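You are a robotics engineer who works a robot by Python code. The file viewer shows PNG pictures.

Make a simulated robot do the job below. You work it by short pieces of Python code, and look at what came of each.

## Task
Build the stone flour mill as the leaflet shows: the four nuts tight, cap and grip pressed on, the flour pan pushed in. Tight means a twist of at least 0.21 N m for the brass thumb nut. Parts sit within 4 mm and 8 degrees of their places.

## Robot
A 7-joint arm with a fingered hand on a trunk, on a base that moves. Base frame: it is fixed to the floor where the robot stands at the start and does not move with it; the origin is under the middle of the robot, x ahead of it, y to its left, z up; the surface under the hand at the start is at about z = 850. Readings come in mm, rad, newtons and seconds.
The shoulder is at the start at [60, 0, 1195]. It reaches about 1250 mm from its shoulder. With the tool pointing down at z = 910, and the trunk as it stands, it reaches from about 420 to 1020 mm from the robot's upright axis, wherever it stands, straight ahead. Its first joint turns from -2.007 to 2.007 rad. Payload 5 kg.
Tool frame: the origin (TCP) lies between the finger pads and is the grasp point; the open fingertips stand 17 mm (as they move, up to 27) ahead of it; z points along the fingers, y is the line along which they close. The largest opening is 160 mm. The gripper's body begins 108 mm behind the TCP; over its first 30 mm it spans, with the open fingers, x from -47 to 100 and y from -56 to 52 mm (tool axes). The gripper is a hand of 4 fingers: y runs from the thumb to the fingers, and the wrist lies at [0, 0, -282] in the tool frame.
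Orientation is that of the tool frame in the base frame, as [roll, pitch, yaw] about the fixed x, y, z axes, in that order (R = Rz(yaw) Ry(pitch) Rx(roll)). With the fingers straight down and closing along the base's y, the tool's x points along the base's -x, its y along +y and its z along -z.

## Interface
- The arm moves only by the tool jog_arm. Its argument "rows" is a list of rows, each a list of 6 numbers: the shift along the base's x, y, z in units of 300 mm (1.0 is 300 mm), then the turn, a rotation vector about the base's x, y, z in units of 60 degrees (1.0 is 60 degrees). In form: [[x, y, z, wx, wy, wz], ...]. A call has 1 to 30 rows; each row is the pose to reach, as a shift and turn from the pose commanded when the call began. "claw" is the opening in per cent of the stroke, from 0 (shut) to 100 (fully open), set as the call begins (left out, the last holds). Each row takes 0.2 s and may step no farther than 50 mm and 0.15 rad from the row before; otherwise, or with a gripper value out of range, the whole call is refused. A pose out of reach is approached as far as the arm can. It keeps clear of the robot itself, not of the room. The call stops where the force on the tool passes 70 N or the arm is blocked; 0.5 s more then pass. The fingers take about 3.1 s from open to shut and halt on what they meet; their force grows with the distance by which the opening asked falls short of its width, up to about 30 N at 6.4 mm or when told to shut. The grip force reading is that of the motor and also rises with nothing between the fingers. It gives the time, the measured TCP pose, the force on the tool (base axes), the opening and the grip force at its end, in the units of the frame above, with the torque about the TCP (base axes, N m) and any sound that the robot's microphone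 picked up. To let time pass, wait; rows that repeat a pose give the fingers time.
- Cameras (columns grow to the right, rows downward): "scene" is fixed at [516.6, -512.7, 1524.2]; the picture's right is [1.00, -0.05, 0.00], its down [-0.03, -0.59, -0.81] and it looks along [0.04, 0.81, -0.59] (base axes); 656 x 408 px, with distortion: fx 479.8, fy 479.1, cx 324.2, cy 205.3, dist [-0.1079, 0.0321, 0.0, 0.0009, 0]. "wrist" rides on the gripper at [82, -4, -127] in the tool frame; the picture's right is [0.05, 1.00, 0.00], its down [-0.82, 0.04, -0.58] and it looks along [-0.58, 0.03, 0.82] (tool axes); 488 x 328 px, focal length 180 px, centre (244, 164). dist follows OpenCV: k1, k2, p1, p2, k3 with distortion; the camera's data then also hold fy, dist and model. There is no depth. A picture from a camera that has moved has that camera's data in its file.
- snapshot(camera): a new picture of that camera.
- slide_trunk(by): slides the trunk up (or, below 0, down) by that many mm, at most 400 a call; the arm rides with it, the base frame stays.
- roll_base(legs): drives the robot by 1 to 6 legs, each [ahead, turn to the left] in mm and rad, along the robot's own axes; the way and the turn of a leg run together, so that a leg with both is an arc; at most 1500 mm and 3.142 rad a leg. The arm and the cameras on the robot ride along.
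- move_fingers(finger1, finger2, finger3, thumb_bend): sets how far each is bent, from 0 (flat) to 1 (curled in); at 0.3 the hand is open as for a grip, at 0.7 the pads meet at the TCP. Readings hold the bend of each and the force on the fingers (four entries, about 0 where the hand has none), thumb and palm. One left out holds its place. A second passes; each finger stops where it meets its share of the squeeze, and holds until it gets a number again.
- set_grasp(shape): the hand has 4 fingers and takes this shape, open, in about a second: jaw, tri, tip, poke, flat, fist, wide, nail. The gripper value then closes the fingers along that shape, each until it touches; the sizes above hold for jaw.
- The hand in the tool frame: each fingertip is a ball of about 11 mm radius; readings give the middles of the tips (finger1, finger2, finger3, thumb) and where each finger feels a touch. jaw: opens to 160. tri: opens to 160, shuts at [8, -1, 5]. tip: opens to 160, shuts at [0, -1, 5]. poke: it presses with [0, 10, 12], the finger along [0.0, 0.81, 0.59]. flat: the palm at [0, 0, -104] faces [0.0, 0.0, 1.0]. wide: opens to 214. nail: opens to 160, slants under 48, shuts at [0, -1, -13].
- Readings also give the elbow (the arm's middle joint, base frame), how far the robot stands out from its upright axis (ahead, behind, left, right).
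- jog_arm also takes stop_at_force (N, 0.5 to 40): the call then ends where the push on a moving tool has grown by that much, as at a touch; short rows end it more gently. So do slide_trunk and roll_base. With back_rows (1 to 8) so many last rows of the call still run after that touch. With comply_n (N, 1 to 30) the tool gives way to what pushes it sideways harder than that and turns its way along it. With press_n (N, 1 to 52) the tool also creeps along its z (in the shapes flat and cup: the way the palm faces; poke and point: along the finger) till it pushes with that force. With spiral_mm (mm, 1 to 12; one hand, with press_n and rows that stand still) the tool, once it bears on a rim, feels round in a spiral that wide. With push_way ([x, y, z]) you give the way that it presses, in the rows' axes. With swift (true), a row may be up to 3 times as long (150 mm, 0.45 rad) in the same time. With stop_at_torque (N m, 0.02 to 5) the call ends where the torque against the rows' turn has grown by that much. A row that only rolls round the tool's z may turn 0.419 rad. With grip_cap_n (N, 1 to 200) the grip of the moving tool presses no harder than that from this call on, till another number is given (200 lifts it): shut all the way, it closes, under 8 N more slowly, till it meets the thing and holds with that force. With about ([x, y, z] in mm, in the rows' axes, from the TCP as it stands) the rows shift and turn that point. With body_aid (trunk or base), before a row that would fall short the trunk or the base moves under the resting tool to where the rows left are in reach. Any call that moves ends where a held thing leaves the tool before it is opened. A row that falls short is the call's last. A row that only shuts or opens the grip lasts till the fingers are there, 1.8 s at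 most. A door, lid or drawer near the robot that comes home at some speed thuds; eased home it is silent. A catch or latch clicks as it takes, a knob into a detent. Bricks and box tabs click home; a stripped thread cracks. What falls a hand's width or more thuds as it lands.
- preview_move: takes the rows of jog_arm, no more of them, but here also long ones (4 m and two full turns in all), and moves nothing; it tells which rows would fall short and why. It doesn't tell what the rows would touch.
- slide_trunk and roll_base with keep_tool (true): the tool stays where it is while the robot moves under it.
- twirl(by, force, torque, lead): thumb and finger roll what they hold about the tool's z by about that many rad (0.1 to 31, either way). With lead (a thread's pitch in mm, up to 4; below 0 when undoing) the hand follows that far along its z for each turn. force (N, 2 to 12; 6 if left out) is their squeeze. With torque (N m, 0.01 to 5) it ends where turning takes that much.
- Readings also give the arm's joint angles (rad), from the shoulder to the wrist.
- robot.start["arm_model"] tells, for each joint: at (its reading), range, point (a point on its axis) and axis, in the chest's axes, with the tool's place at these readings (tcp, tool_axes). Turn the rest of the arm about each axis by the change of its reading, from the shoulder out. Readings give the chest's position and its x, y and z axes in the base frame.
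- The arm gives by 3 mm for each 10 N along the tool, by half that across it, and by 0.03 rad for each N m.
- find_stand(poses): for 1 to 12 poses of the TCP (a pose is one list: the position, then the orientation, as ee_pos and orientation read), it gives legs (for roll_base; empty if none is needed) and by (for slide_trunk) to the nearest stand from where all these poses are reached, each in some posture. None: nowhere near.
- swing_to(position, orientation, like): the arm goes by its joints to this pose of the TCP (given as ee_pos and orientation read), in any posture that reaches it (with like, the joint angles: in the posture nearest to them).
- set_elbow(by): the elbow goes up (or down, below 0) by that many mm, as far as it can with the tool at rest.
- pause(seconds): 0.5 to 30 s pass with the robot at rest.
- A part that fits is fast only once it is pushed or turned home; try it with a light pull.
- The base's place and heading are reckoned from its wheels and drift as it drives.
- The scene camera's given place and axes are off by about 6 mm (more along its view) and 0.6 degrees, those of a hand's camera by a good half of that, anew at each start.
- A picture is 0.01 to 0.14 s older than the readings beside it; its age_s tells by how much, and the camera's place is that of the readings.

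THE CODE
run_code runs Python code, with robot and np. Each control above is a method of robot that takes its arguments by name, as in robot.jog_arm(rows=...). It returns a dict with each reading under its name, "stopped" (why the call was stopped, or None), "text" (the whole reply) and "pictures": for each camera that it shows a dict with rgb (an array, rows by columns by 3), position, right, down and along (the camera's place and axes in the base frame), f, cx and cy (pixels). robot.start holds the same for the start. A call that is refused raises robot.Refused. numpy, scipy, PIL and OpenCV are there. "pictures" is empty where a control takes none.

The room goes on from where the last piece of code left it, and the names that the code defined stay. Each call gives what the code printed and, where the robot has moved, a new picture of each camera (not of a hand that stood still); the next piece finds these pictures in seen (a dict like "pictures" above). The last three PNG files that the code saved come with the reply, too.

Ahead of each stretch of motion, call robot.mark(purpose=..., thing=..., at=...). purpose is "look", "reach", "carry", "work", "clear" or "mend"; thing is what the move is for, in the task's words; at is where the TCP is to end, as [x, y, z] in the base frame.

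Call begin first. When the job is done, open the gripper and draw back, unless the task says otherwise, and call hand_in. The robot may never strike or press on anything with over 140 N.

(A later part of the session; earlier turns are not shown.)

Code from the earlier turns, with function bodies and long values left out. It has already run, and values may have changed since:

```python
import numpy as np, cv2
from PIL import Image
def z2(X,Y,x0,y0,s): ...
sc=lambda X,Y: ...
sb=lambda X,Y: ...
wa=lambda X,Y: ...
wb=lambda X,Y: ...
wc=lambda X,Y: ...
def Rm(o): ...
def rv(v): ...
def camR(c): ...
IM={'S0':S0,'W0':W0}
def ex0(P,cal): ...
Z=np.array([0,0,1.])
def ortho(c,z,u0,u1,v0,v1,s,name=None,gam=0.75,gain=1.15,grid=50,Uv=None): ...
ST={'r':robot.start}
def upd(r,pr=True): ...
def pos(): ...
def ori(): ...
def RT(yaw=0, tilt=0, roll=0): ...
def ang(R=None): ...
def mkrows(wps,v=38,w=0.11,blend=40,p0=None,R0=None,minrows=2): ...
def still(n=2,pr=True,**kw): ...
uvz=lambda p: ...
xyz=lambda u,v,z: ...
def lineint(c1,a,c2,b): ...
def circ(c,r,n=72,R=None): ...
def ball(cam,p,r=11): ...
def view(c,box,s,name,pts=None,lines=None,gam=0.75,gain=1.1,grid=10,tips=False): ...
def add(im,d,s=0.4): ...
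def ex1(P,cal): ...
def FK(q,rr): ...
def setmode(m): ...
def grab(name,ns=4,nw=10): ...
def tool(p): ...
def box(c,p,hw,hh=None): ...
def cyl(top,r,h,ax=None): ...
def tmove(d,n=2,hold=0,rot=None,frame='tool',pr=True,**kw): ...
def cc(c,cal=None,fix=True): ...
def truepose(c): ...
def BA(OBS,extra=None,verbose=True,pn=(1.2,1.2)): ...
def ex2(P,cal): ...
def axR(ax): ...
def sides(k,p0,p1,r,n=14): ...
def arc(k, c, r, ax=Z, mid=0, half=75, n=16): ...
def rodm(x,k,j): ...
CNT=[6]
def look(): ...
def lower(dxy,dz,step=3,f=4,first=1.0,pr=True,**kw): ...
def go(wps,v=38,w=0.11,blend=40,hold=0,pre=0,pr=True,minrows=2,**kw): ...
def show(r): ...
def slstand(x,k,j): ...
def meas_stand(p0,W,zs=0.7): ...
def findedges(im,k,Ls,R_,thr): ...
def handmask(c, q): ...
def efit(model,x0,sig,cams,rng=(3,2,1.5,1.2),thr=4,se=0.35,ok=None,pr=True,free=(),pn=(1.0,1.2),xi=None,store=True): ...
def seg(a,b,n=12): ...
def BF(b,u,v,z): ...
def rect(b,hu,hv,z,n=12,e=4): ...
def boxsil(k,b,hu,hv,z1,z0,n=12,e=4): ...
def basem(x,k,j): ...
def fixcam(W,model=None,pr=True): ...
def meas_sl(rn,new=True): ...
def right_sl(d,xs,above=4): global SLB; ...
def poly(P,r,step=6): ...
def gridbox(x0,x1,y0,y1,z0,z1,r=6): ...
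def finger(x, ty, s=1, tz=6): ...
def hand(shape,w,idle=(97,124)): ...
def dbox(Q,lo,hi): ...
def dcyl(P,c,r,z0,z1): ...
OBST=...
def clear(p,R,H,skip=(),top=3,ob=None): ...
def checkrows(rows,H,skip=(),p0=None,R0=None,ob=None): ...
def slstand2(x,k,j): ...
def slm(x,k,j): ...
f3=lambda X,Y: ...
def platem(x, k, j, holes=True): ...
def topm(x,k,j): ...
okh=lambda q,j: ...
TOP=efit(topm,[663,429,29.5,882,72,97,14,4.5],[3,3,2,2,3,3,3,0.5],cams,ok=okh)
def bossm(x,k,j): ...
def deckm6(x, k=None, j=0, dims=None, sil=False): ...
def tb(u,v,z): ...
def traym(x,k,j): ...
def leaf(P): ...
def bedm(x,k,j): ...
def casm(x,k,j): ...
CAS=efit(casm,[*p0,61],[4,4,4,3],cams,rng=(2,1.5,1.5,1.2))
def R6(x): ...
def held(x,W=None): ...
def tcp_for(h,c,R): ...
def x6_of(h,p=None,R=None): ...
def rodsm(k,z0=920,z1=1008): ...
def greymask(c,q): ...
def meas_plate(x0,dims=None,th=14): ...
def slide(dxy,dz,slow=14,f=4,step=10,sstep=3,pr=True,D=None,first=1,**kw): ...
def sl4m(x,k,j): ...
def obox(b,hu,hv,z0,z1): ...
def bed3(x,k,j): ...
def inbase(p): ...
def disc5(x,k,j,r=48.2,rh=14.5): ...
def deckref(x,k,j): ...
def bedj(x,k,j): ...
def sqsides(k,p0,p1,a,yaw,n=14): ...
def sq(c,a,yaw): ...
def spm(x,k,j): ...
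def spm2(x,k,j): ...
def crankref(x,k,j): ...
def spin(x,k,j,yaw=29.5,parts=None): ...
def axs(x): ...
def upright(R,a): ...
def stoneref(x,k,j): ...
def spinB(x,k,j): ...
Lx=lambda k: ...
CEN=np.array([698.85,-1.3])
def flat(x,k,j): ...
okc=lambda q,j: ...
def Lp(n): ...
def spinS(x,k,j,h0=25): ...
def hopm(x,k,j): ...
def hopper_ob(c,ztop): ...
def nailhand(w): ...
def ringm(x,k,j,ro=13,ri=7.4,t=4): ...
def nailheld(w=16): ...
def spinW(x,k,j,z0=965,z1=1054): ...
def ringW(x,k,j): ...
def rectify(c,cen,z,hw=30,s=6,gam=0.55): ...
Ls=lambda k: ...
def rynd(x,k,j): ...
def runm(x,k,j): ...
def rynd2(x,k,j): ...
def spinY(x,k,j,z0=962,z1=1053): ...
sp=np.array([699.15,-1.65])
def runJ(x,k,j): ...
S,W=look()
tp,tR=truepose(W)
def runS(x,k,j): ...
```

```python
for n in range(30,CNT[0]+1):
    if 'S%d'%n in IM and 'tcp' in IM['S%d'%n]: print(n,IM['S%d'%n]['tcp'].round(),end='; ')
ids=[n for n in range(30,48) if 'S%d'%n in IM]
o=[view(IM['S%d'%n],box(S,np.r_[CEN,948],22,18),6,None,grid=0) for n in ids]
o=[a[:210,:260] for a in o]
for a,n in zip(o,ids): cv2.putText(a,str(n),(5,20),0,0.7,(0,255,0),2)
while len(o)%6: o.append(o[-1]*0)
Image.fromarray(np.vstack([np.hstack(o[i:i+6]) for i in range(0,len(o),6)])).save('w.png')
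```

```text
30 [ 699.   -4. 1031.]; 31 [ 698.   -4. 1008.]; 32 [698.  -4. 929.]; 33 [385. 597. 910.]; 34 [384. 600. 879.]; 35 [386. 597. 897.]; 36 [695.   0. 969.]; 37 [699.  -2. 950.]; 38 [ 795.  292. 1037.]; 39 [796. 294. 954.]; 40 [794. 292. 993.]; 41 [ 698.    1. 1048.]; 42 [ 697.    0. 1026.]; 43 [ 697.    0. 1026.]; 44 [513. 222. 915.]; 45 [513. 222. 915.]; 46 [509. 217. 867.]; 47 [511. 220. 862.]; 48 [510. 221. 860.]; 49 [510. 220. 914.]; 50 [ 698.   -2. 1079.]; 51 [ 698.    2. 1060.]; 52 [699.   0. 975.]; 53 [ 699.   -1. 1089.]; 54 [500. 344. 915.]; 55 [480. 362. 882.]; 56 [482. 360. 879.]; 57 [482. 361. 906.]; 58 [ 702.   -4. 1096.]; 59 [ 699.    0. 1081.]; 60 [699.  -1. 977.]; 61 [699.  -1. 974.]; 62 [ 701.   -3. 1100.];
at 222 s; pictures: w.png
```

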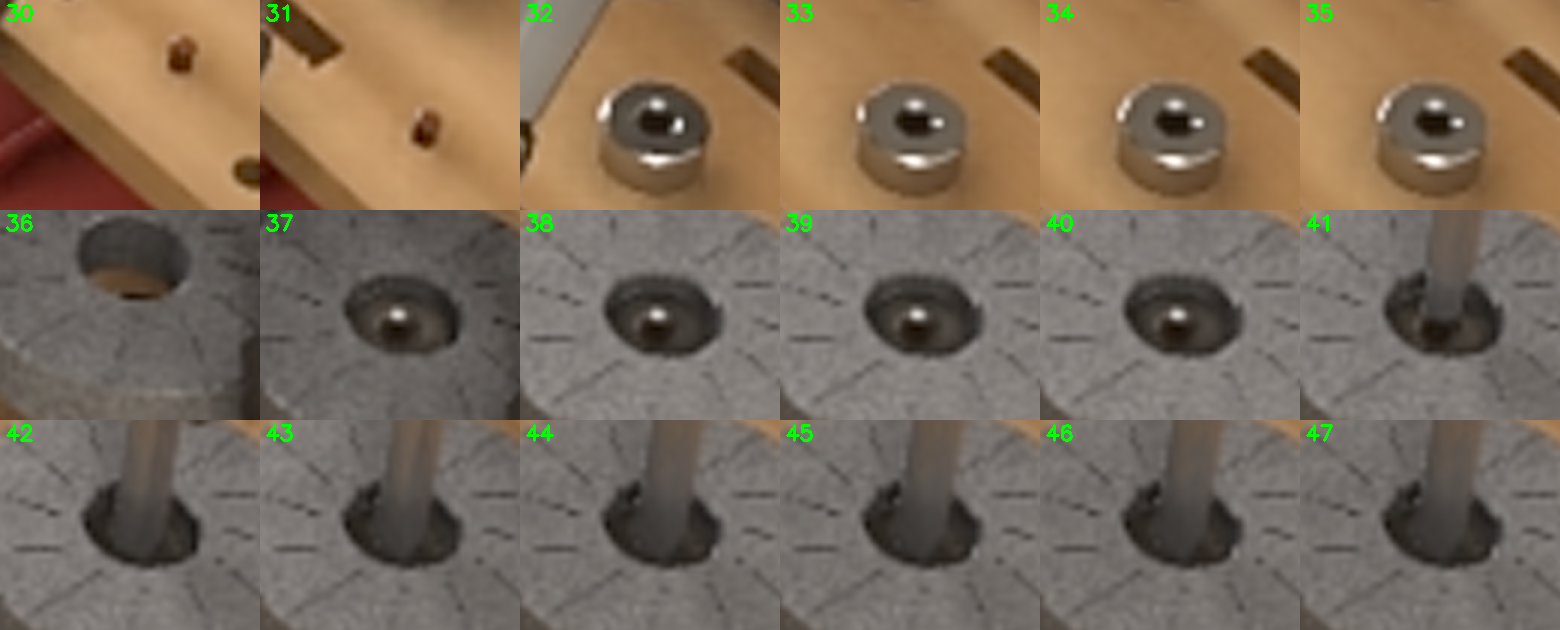

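```python
c2=np.array([698.7,-0.8])
def mean_im(ids):
    d=dict(IM['S%s'%ids[0]]); d['rgb']=np.mean([IM['S%s'%n]['rgb'].astype(float) for n in ids],0); d.pop('_gm',None); return d
Sb=mean_im([33,34,35]); Ss=mean_im([44,45,46,47,48,49]); Sr=mean_im(['R5',53,54,55,56,57]); Sn=grab('N',20,4)[0]
k=cc(Sb)
bs=efit(lambda x,k,j:[arc(k,np.r_[x[:2],x[2]],x[3],Z,180,85,20),arc(k,np.r_[x[:2],930.4],x[3],Z,0,85,20)],[*c2,945.5,14],[2,2,2,0.5],[Sb])
ss=efit(lambda x,k,j:[arc(k,x[:3],48.2,Z,125,40,20),arc(k,x[:3],48.2,Z,-125,40,20),arc(k,x[:3],48.2,Z,0,60,24),arc(k,np.r_[x[:2],930.4],48.2,Z,0,70,24)],[*c2,950.5],[2,2,2],[Ss])
rs=efit(lambda x,k,j:[arc(k,x[:3],48.05,Z,125,40,20),arc(k,x[:3],48.05,Z,-125,40,20),arc(k,x[:3],48.05,Z,0,60,24),arc(k,np.r_[x[:2],x[3]],48.05,Z,0,70,24),arc(k,np.r_[x[:2],930.4],48.2,Z,0,70,24)],[*c2,978.5,954],[2,2,2,2],[Sn])
bx=box(S,np.r_[CEN,948],15,13)
o=[view(Sb,bx,17,None,grid=0,lines=[circ(bs[:3],bs[3])]),view(Ss,bx,17,None,grid=0,lines=[circ(np.r_[ss[:3]],14.6)]),view(Sr,bx,17,None,grid=0)]
o2=[view(Sr,bx,17,None,grid=0,lines=[circ(np.r_[bs[:2],z],13),circ(np.r_[bs[:2],z],7.5)]) for z in (951,952.5,954.5)]
Image.fromarray(np.vstack([np.hstack(o),np.hstack(o2)])).save('w.png')
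view(IM['S40'],box(S,IM['S40']['tcp']-Z*50,35,50),9,'s.png',grid=0)
```

```text
fit [698.89  -1.27 944.74  13.84] sd [0.29 0.5  0.93 0.31] n 40 mad 0.09 []
fit [699.98  -0.63 950.41] sd [0.21 0.34 0.44] n 81 mad 0.16 []
fit [699.28  -0.42 978.05 954.33] sd [0.21 0.35 0.43 0.56] n 106 mad 0.21 []
at 222 s; pictures: w.png, s.png
```

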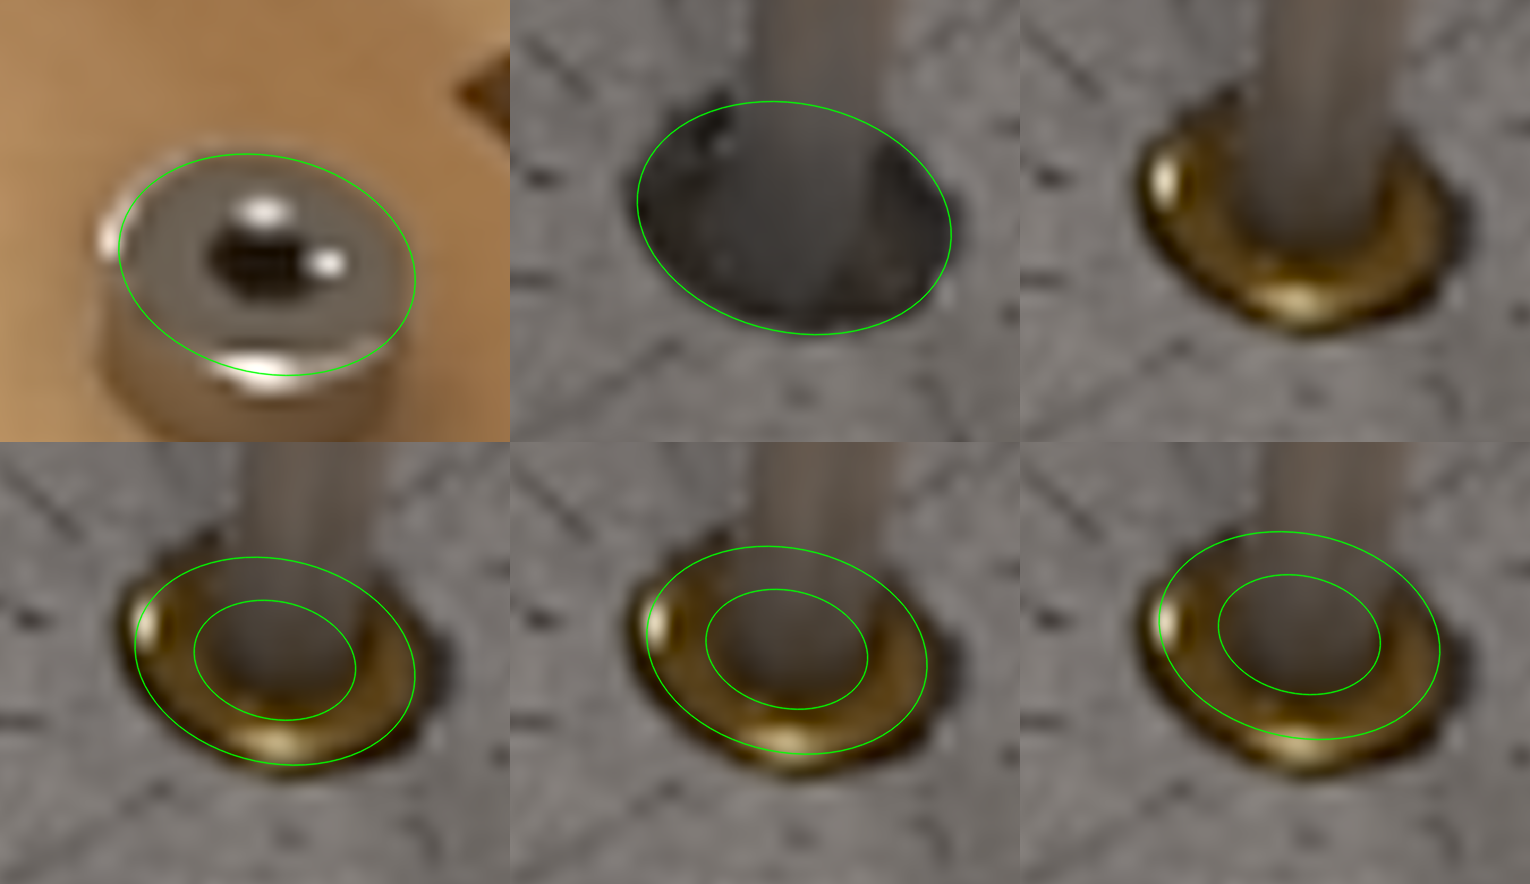

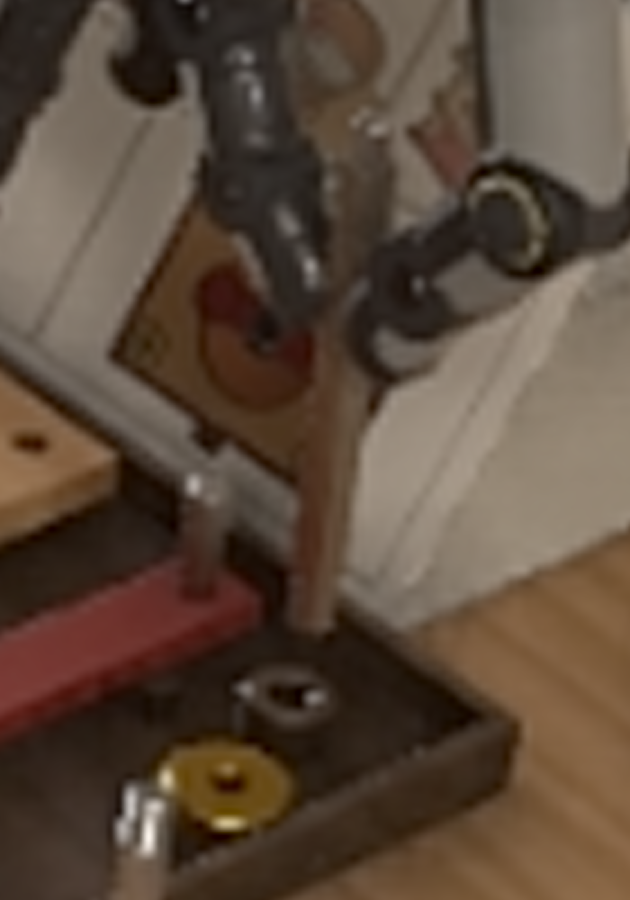

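```python
OBST.pop('runner',None)
yaw=-12; R=RT(yaw)
p=np.r_[CAS[:2],945]-R@np.array([0,-1.5,0])
wps=[(np.array([600,250,1085.]),RT(-32)),(p+[12,-20,50],R),(p,R)]
rows=mkrows(wps,v=42,w=0.12,blend=[90,35]); print(len(rows),checkrows(rows,hand('jaw',152)), clear(np.r_[p[:2],909],R,hand('jaw',152)))
robot.mark(purpose='reach',thing='copper casing',at=[float(p[0]),float(p[1]),909])
go(wps,v=42,w=0.12,blend=[90,35])
S,W=look()
def casm(x,k,j):
    c=np.array(x[:3]); return [arc(k,c,x[3],Z,180,100,40),arc(k,c,x[4],Z,0,175,60)]+([arc(k,c-Z*x[5],x[3],Z,0,60,20)] if j==1 else [])
cs=efit(casm,[*CAS[:3],60,54.5,55],[2,2,2,1,1,2],[W,S],ok=lambda q,j:handmask(W,q) if j==0 else greymask(S,q))
view(W,(0,0,488,328),2.5,'w.png',grid=0,lines=casm(cs,cc(W),0)) if False else view(W,(0,0,488,328),2,'w.png',grid=0,lines=casm(cs,cc(W),0))
```

```text
17 [(25.9, 16, 'casing', [0, 87, 6]), (30.3, 15, 'casing', [0, 87, 6]), (49.7, 14, 'casing', [0, 87, 6])] [(13.8, 'casing', [0, -87, -18]), (31.0, 'tray', [0, 87, 6]), (38.0, 'table', [0, 87, 6])]
t=225.8 pos [443.2 491.4 947.5] ypr [-12.07, 0.06, 0.21] F [0.2, 0.6, -0.2] T [-0.03, -0.05, 0.03] w 152.0 gf 0.1 ff [0.1, 0.1, 0.1, 0.1, 0.0, 0.0] | stop: None
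fit [442.64 488.64 915.58  59.87  52.28  53.51] sd [0.16 0.11 0.27 0.2  0.12 0.65] n 148 mad 0.18 []
at 226 s; pictures: scene, wrist, w.png
```

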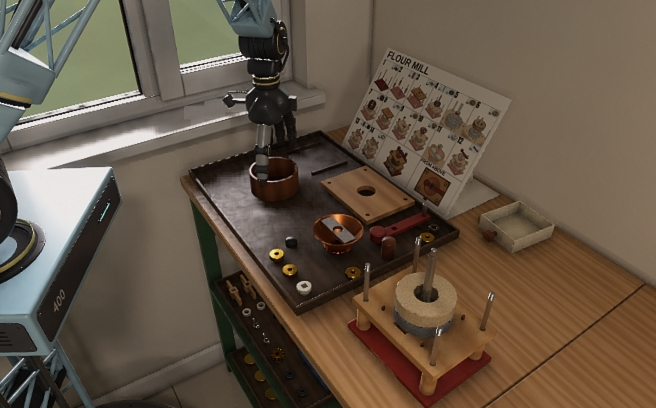

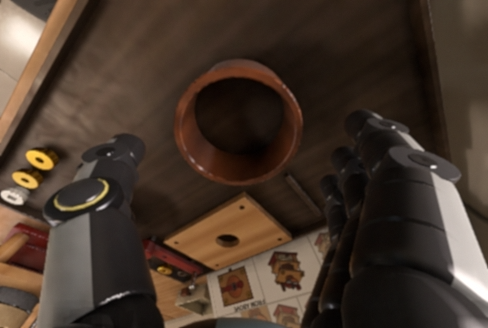

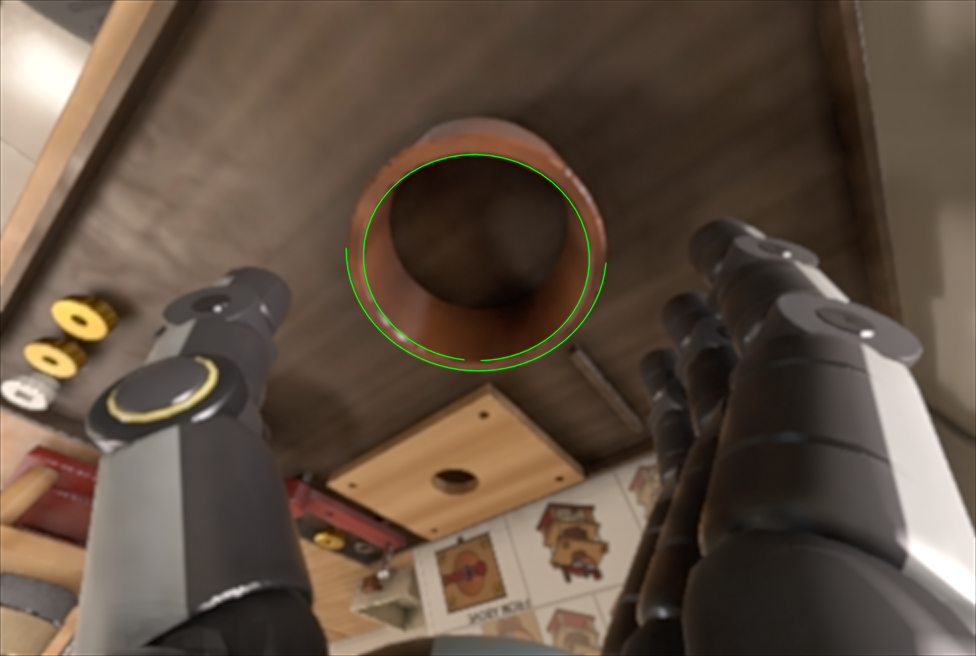

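```python
R=ori(); p=np.r_[cs[:2],907]-R@np.array([0,-1.2,0])
go([(p,R)],v=14,claw=87,stop_at_force=4)
S,W=look()
cs=efit(casm,cs,[2,2,1,0.2,0.3,0.5],[W,S],ok=lambda q,j:handmask(W,q) if j==0 else greymask(S,q))
print('in tool',ori().T@(cs[:3]-pos()))
view(W,(100,60,390,280),4,'w.png',grid=0,lines=casm(cs,cc(W),0))
```

```text
t=227.8 pos [442.9 490.7 905.5] ypr [-12.12, 0.06, 0.21] F [0.9, -0.6, -0.2] T [-0.01, 0.01, 0.0] w 138.9 gf 0.1 ff [0.0, 0.0, 0.0, 0.0, 0.0, 0.0] | stop: None
fit [442.66 489.97 914.49  59.82  52.3   53.46] sd [0.16 0.09 0.2  0.14 0.11 0.4 ] n 133 mad 0.17 []
in tool [ 0.09 -0.74 -8.99]
at 228 s; pictures: scene, wrist, w.png
```

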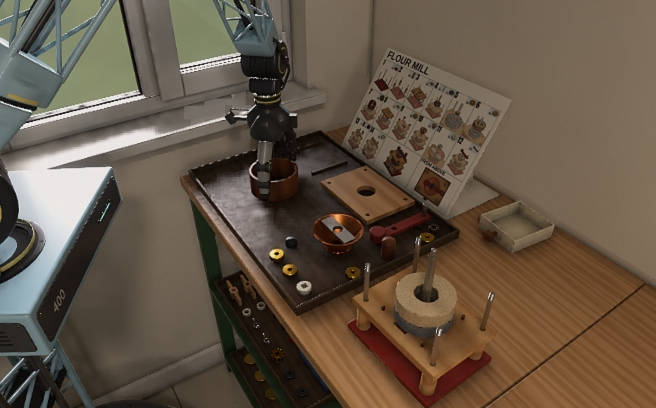

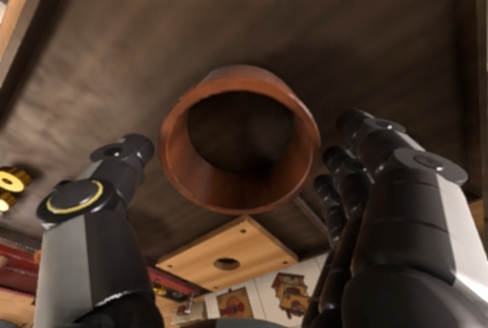

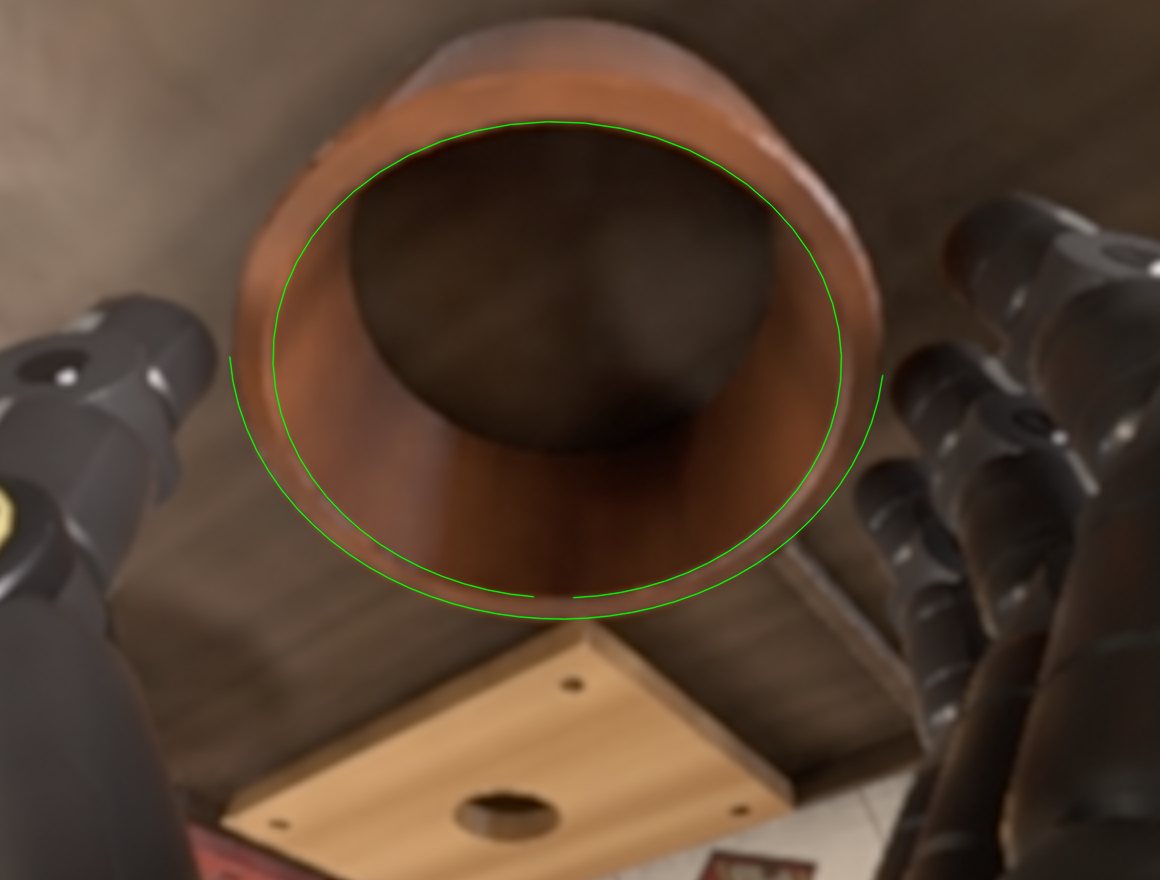

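```python
still(7,claw=0,grip_cap_n=30)
robot.mark(purpose='carry',thing='copper casing',at=[699,-1,976])
upd(robot.jog_arm(rows=[[0,0,z/300,0,0,0] for z in (1,5,13,25)]))
print(np.array(ST['r']['fingertips']).round(1))
S,W=look()
def casJ(x,k,j):
    ax=np.array([x[3],x[4],100.]); ax/=np.linalg.norm(ax); c=np.array(x[:3]); b=c-ax*54
    if j==0: return [arc(k,c,59.85,ax,180,45,20),arc(k,c,52.3,ax,0,175,50),arc(k,b,59.85,ax,0,30,14),arc(k,b,52.3,ax,180,60,20)]
    return [arc(k,c,59.85,ax,180,100,30),arc(k,c,52.3,ax,0,175,50),arc(k,b,59.85,ax,0,75,30)]
x=efit(casJ,[*(pos()+ori()@[0,-0.7,-9]),0,0],[2,2,2,4,4],[W,S],ok=lambda q,j:handmask(W,q) if j==0 else greymask(S,q))
print('in tool',ori().T@(x[:3]-pos()), ori().T@np.array([x[3],x[4],100]))
view(W,(100,50,390,250),4,'w.png',grid=0,lines=casJ(x,cc(W),0))
```

```text
t=230.7 pos [442.9 490.9 905.4] ypr [-11.95, -0.06, 0.38] F [0.1, -0.03, 0.06] T [0.06, -0.03, -0.02] w 104.3 gf 29.8 ff [10.3, 9.0, 10.9, 0.1, 30.9, 0.0] | stop: None
    {'touch': [[26.8, 52.9, 6.4], [0.3, 59.8, 6.6], [-28.7, 54.2, 6.1], [-0.4, -58.1, 1.3]]}
t=231.9 pos [443.  493.6 929.9] ypr [-12.01, -0.06, 0.26] F [-0.7, 1.1, -1.1] T [0.01, 0.02, 0.0] w 104.5 gf 30.4 ff [10.4, 9.3, 10.9, 0.0, 30.9, 0.0] | stop: None
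    {'touch': [[25.8, 52.7, 6.4], [-0.7, 59.8, 6.5], [-28.3, 53.3, 6.2], [0.8, -59.5, 1.9]]}
[[ 30.2  60.2   6.1]
 [  0.   68.1   6.7]
 [-30.   61.4   5.3]
 [  0.5 -68.7   4.2]]
fit [442.98 493.19 938.58  -1.45  -0.15] sd [0.11 0.17 0.16 0.26 0.4 ] n 123 mad 0.24 []
in tool [-0.07 -0.37 -8.68] [   1.29    0.01 -100.  ]
at 232 s; pictures: scene, wrist, w.png
```

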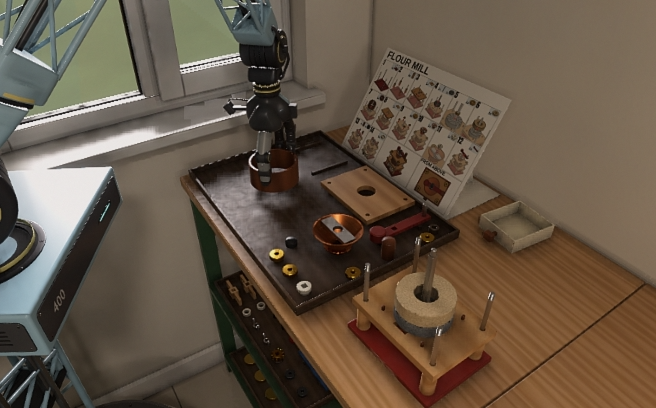

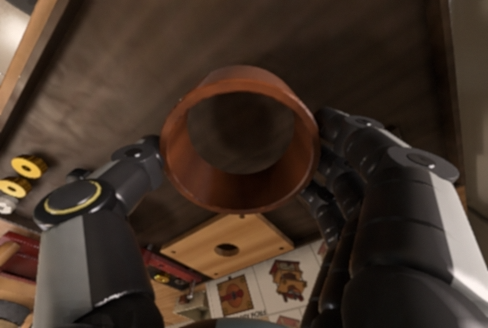

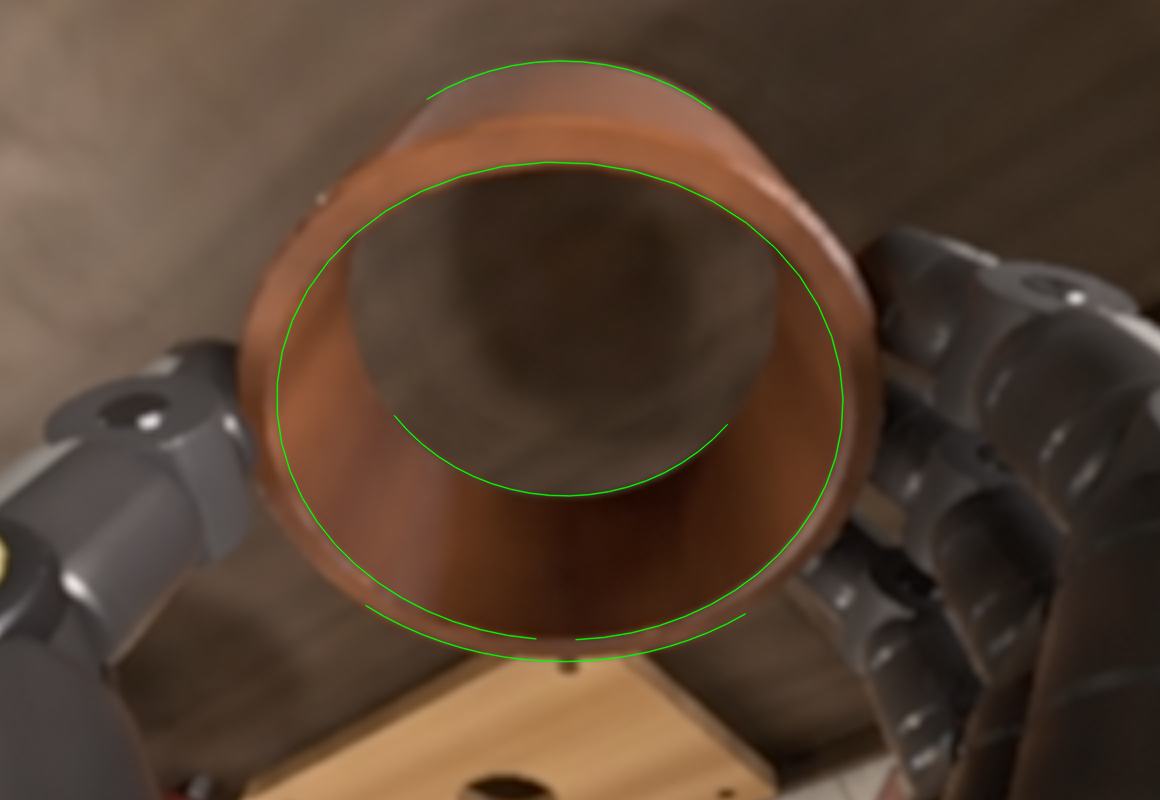

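```python
hc=np.array([-0.5,-0.4,45.3]); C0=np.array([698.7,-0.9])
R=RT(-58,0,0); p=np.r_[C0,991]-R@hc
Hh=np.vstack([hand('jaw',116)]+[np.c_[circ([0,0,z],56,48),np.full(49,4.)] for z in (-5,10,25,41.3)])
wps=[(np.array([470,450,1050.]),RT(-16)),(np.array([630,130,1140.]),RT(-47)),(np.r_[p[:2],1140],R),(p,R)]
rows=mkrows(wps,v=40,blend=[80,60,28]); print(len(rows),checkrows(rows,Hh,skip=('casing',)))
go(wps,v=40,blend=[80,60,28])
S,W=look()
fixcam(W,deckref); tp,tR=truepose(W); c=tp+tR@hc; print(c,'offset',C0-c[:2],np.round(ang(tR),2))
x=efit(casJ,[*(tp+tR@[0,-0.4,-8.7]),0,0],[2,2,2,4,4],[W,S],ok=lambda q,j:handmask(W,q) if j==0 else greymask(S,q))
ax=np.array([x[3],x[4],100.]); ax/=np.linalg.norm(ax); b=x[:3]-ax*54; print('bottom',b,C0-b[:2])
view(W,(100,10,390,250),4,'w.png',grid=0,lines=casJ(x,cc(W),0)+deckref(0,cc(W),0))
view(S,(360,185,500,345),6,'s.png',grid=0,lines=casJ(x,cc(S),1))
```

```text
21 [(24.7, 15, 'spindle', [-56, -7, 41]), (30.7, 19, 'rFR', [-44, 34, 41]), (30.7, 20, 'rFR', [-44, 34, 41])]
t=236.5 pos [ 698.1   -3.  1036.9] ypr [-58.07, -0.11, 0.03] F [-0.3, -0.1, -1.8] T [0.01, 0.0, 0.01] w 104.1 gf 29.7 ff [11.2, 9.1, 11.4, 0.1, 30.5, 0.0] | stop: None
    {'touch': [[25.6, 53.1, 5.9], [-0.4, 59.1, 6.5], [-27.7, 54.3, 5.7], [-0.3, -58.2, 3.3]]}
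fit [0.] sd [1.] n 82 mad 0.4 [[-0.28, -0.7, -0.15]]
[697.79  -4.37 991.45] offset [0.91 3.47] [-58.05  -0.06   0.02]
fit [ 698.14   -4.58 1044.57   -0.74    0.61] sd [0.15 0.12 0.16 0.36 0.31] n 150 mad 0.24 []
bottom [698.54  -4.91 990.57] [0.16 4.01]
at 236 s; pictures: scene, wrist, w.png, s.png
```

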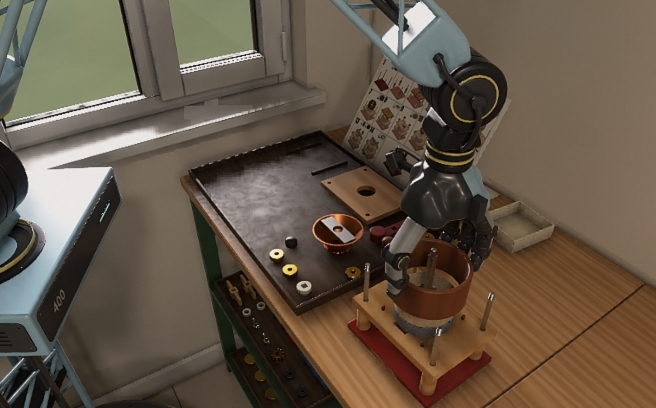

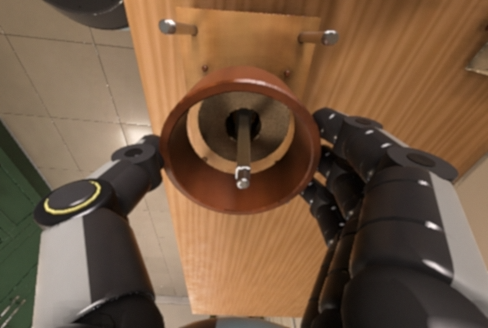

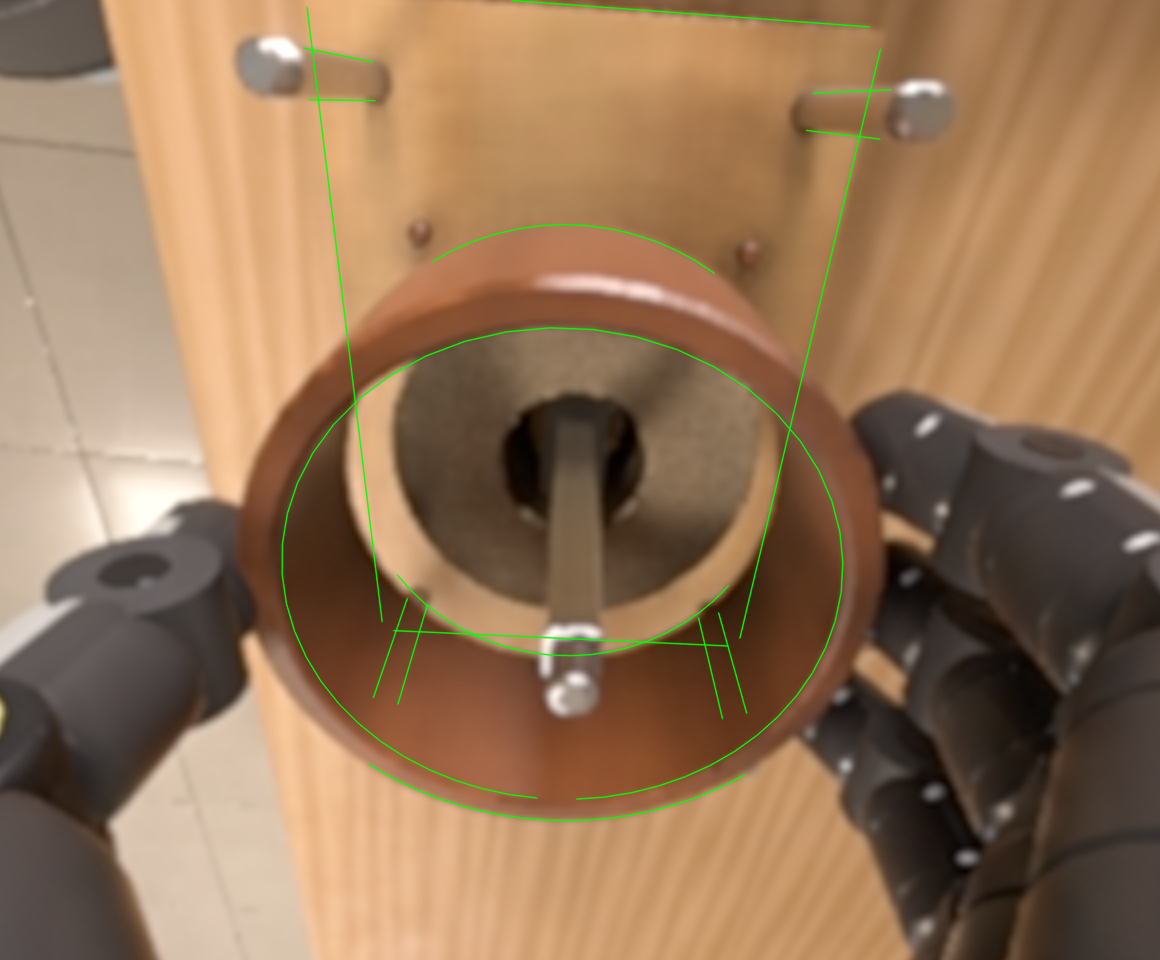

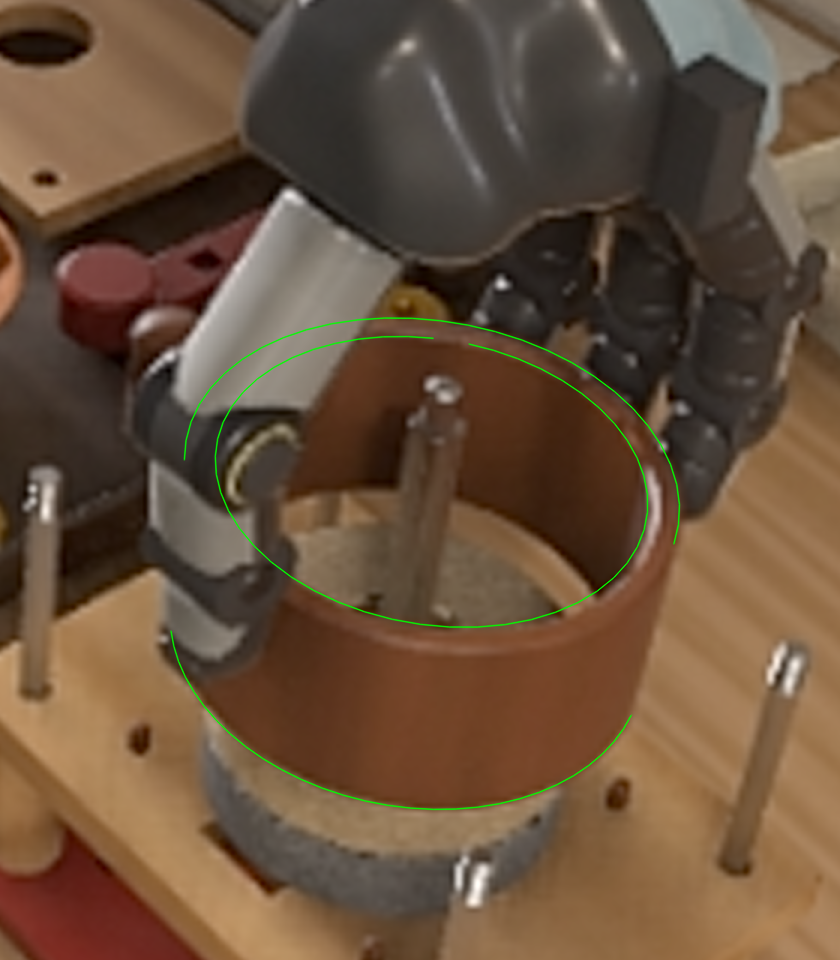

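```python
rows=[[0.4/300,2.2/300,-z/300,0,0,0] for z in (2,6,11,16,24,34,44)]
upd(robot.jog_arm(rows=rows,stop_at_force=4))
S,W=look()
fixcam(W,deckref); tp,tR=truepose(W); c=tp+tR@hc; print(c,'offset',C0-c[:2],np.round(ang(tR),2))
x=efit(casJ,[*(tp+tR@[0,-0.4,-8.7]),0,0],[2,2,2,4,4],[W,S],ok=lambda q,j:handmask(W,q) if j==0 else greymask(S,q))
ax=np.array([x[3],x[4],100.]); ax/=np.linalg.norm(ax); b=x[:3]-ax*54; print('bottom',b,C0-b[:2])
view(W,(100,10,390,250),4,'w.png',grid=0,lines=casJ(x,cc(W),0)+deckref(0,cc(W),0))
view(S,(360,215,500,345),7,'s.png',grid=0,lines=casJ(x,cc(S),1))
```

```text
t=239.0 pos [699.5  -2.1 992.5] ypr [-58.07, -0.11, 0.03] F [0.3, 0.7, -0.9] T [0.01, 0.01, 0.02] w 104.1 gf 30.4 ff [11.2, 9.2, 11.2, 0.1, 30.6, 0.1] | stop: None
    {'touch': [[26.3, 53.1, 5.7], [0.0, 60.4, 5.9], [-27.5, 54.0, 6.0], [0.1, -58.9, 2.6]]}
fit [0.] sd [1.] n 81 mad 0.2 [[-0.69, 0.33, -0.32]]
[698.79  -2.45 946.88] offset [-0.09  1.55] [-58.01  -0.08   0.02]
fit [ 698.96   -2.81 1000.21   -0.03    0.23] sd [0.15 0.11 0.16 0.4  0.29] n 136 mad 0.22 []
bottom [698.98  -2.93 946.21] [-0.28  2.03]
at 239 s; pictures: scene, wrist, w.png, s.png
```

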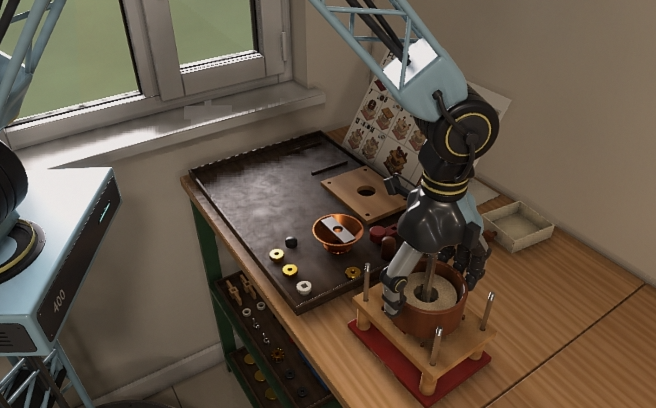

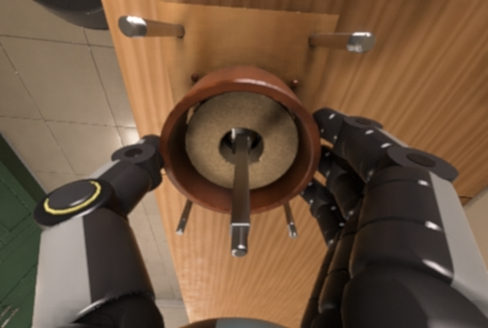

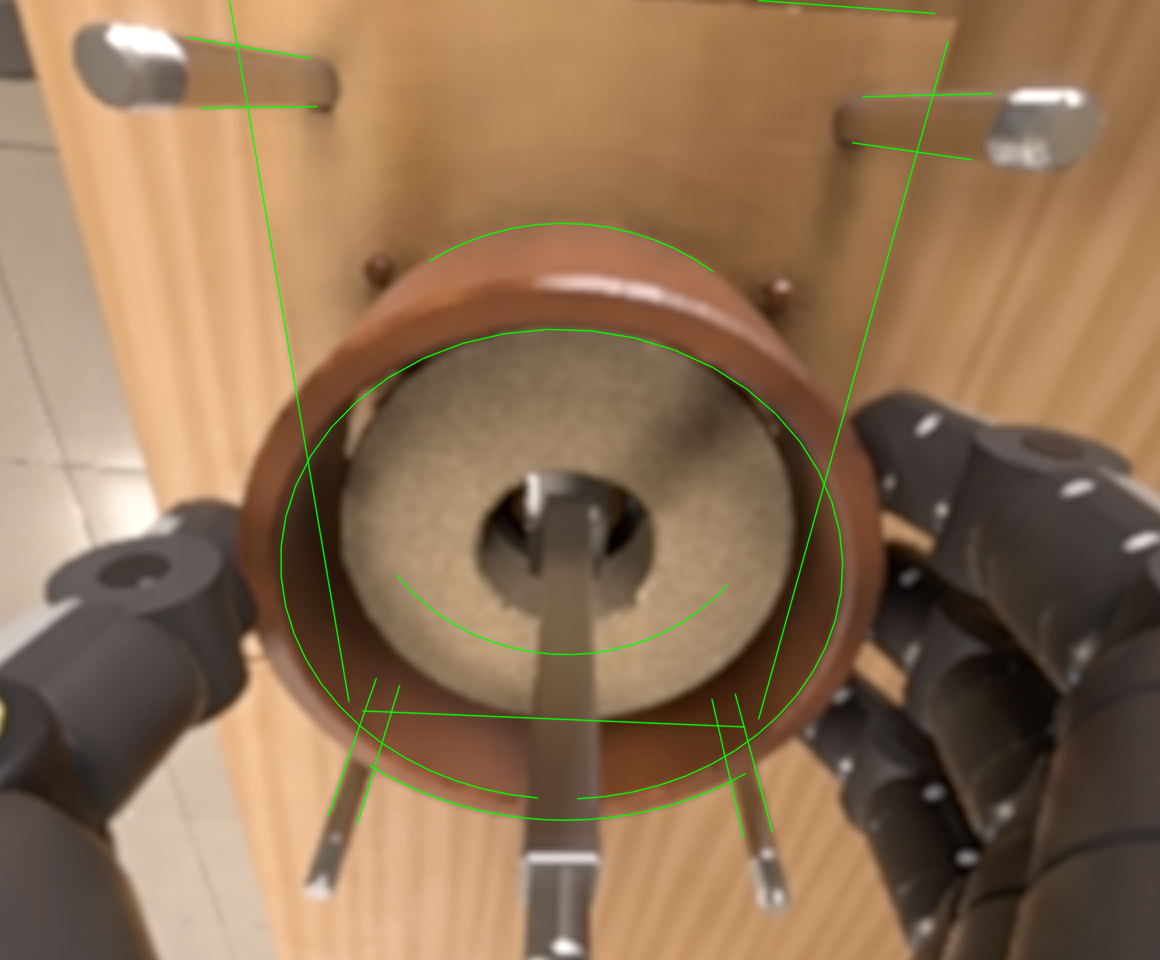

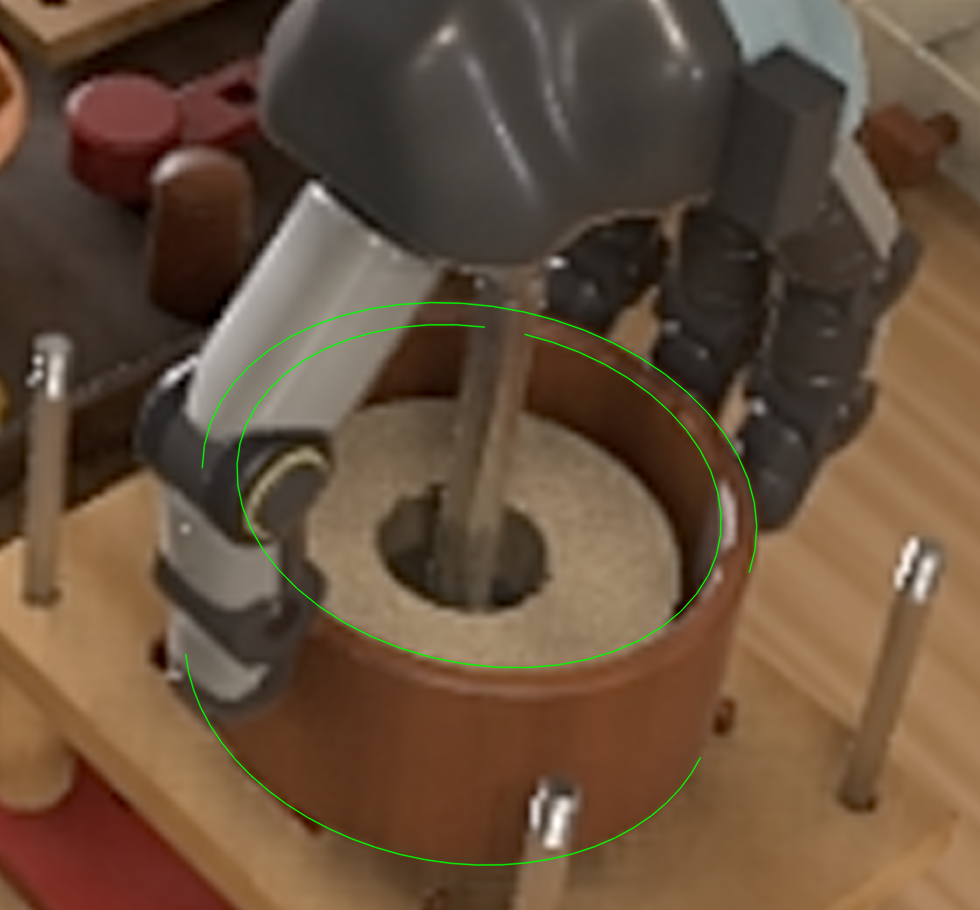

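```python
rows=[[-0.2/300,1.7/300,-z/300,0,0,0] for z in (1,3,5.5,8,11,14,16,18,20)]
upd(robot.jog_arm(rows=rows,stop_at_force=4))
S,W=look()
fixcam(W,deckref); tp,tR=truepose(W)
x=efit(casJ,[*(tp+tR@[0,-0.4,-8.7]),0,0],[2,2,2,4,4],[W,S],ok=lambda q,j:handmask(W,q) if j==0 else greymask(S,q))
ax=np.array([x[3],x[4],100.]); ax/=np.linalg.norm(ax); b=x[:3]-ax*54; print('bottom',b,C0-b[:2])
view(S,(360,215,500,365),6,'s.png',grid=0)
```

```text
t=241.4 pos [697.7   1.9 977.9] ypr [-58.19, -0.17, 0.26] F [-0.1, -0.9, 1.7] T [0.04, -0.11, -0.04] w 103.5 gf 30.0 ff [11.6, 9.1, 11.1, 0.1, 30.8, 0.1] | stop: stopped in row 9: the force on the tool changed by as much as was asked; the commanded pose now lies on the row's line, as far along as the tool got
    {'touch': [[25.6, 53.2, 5.9], [-1.2, 60.4, 6.4], [-28.0, 53.8, 6.0], [0.2, -58.9, 2.1]]}
fit [0.] sd [1.] n 93 mad 0.19 [[0.66, -0.41, 0.03]]
fit [698.23   0.28 986.29  -0.65   0.48] sd [0.15 0.1  0.16 0.4  0.3 ] n 135 mad 0.2 []
bottom [698.58   0.02 932.29] [ 0.12 -0.92]
at 241 s; pictures: scene, wrist, s.png
```

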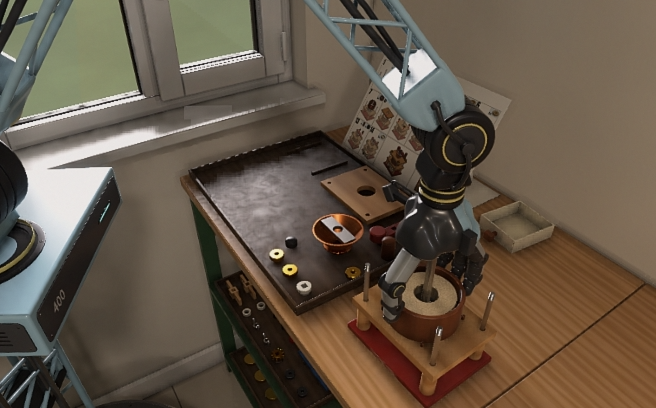

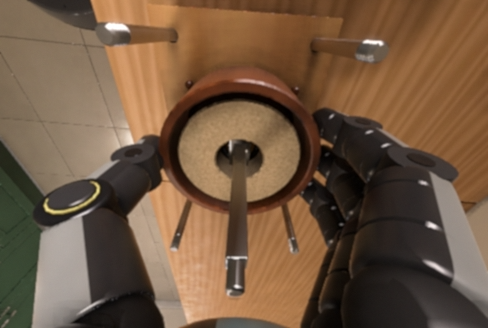

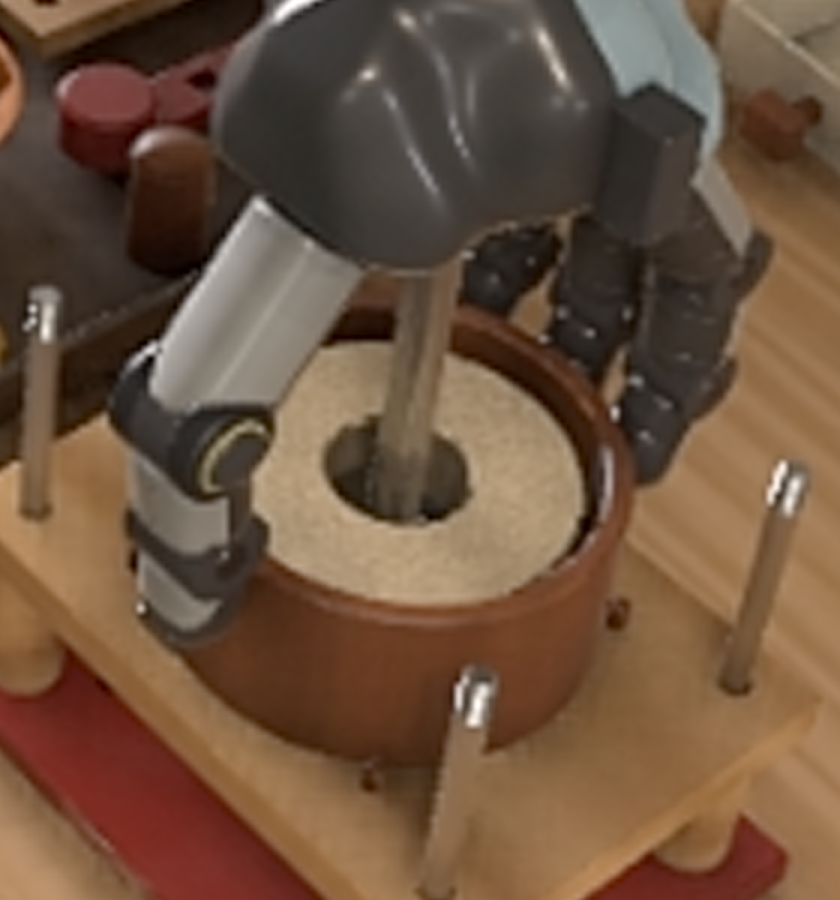

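```python
OBST.pop('casing',None)
robot.mark(purpose='clear',thing='copper casing',at=[699,0,1100])
upd(robot.jog_arm(rows=[[0,0,z/300,0,0,0] for z in (0,0,3,16,45,80,108,122)],claw=94))
S,W=look()
fixcam(W,deckref)
xc=efit(lambda x,k,j:[arc(k,x[:3],59.85,Z,180,100,40),arc(k,x[:3],52.3,Z,0,175,50)]+([arc(k,np.r_[x[:2],x[3]],59.85,Z,0,75,30)] if j==1 else []),[*C0,986,930.4],[2,2,2,2],[W,S])
sp2=efit(spinY,[*sp,32,4.85],[1,1,8,0.05],[W,S]) if False else None
view(S,(360,215,500,365),6,'s.png',grid=0)
R=RT(TOP[2]-90 if len(TOP)>2 else -60.5); print(TOP)
```

```text
t=244.8 pos [ 696.4    1.4 1099.5] ypr [-58.02, -0.17, 0.15] F [0.0, 0.6, -0.1] T [-0.01, 0.0, 0.0] w 151.3 gf 0.1 ff [0.0, 0.0, 0.1, 0.0, 0.0, 0.1] | stop: None
fit [0.] sd [1.] n 132 mad 0.3 [[0.17, -0.08, 0.71]]
fit [697.63   0.37 986.22 932.03] sd [0.12 0.12 0.19 0.4 ] n 191 mad 0.2 []
[663.77 429.96  29.44 881.92  70.18  95.76  14.     4.21]
at 245 s; pictures: scene, wrist, s.png
```

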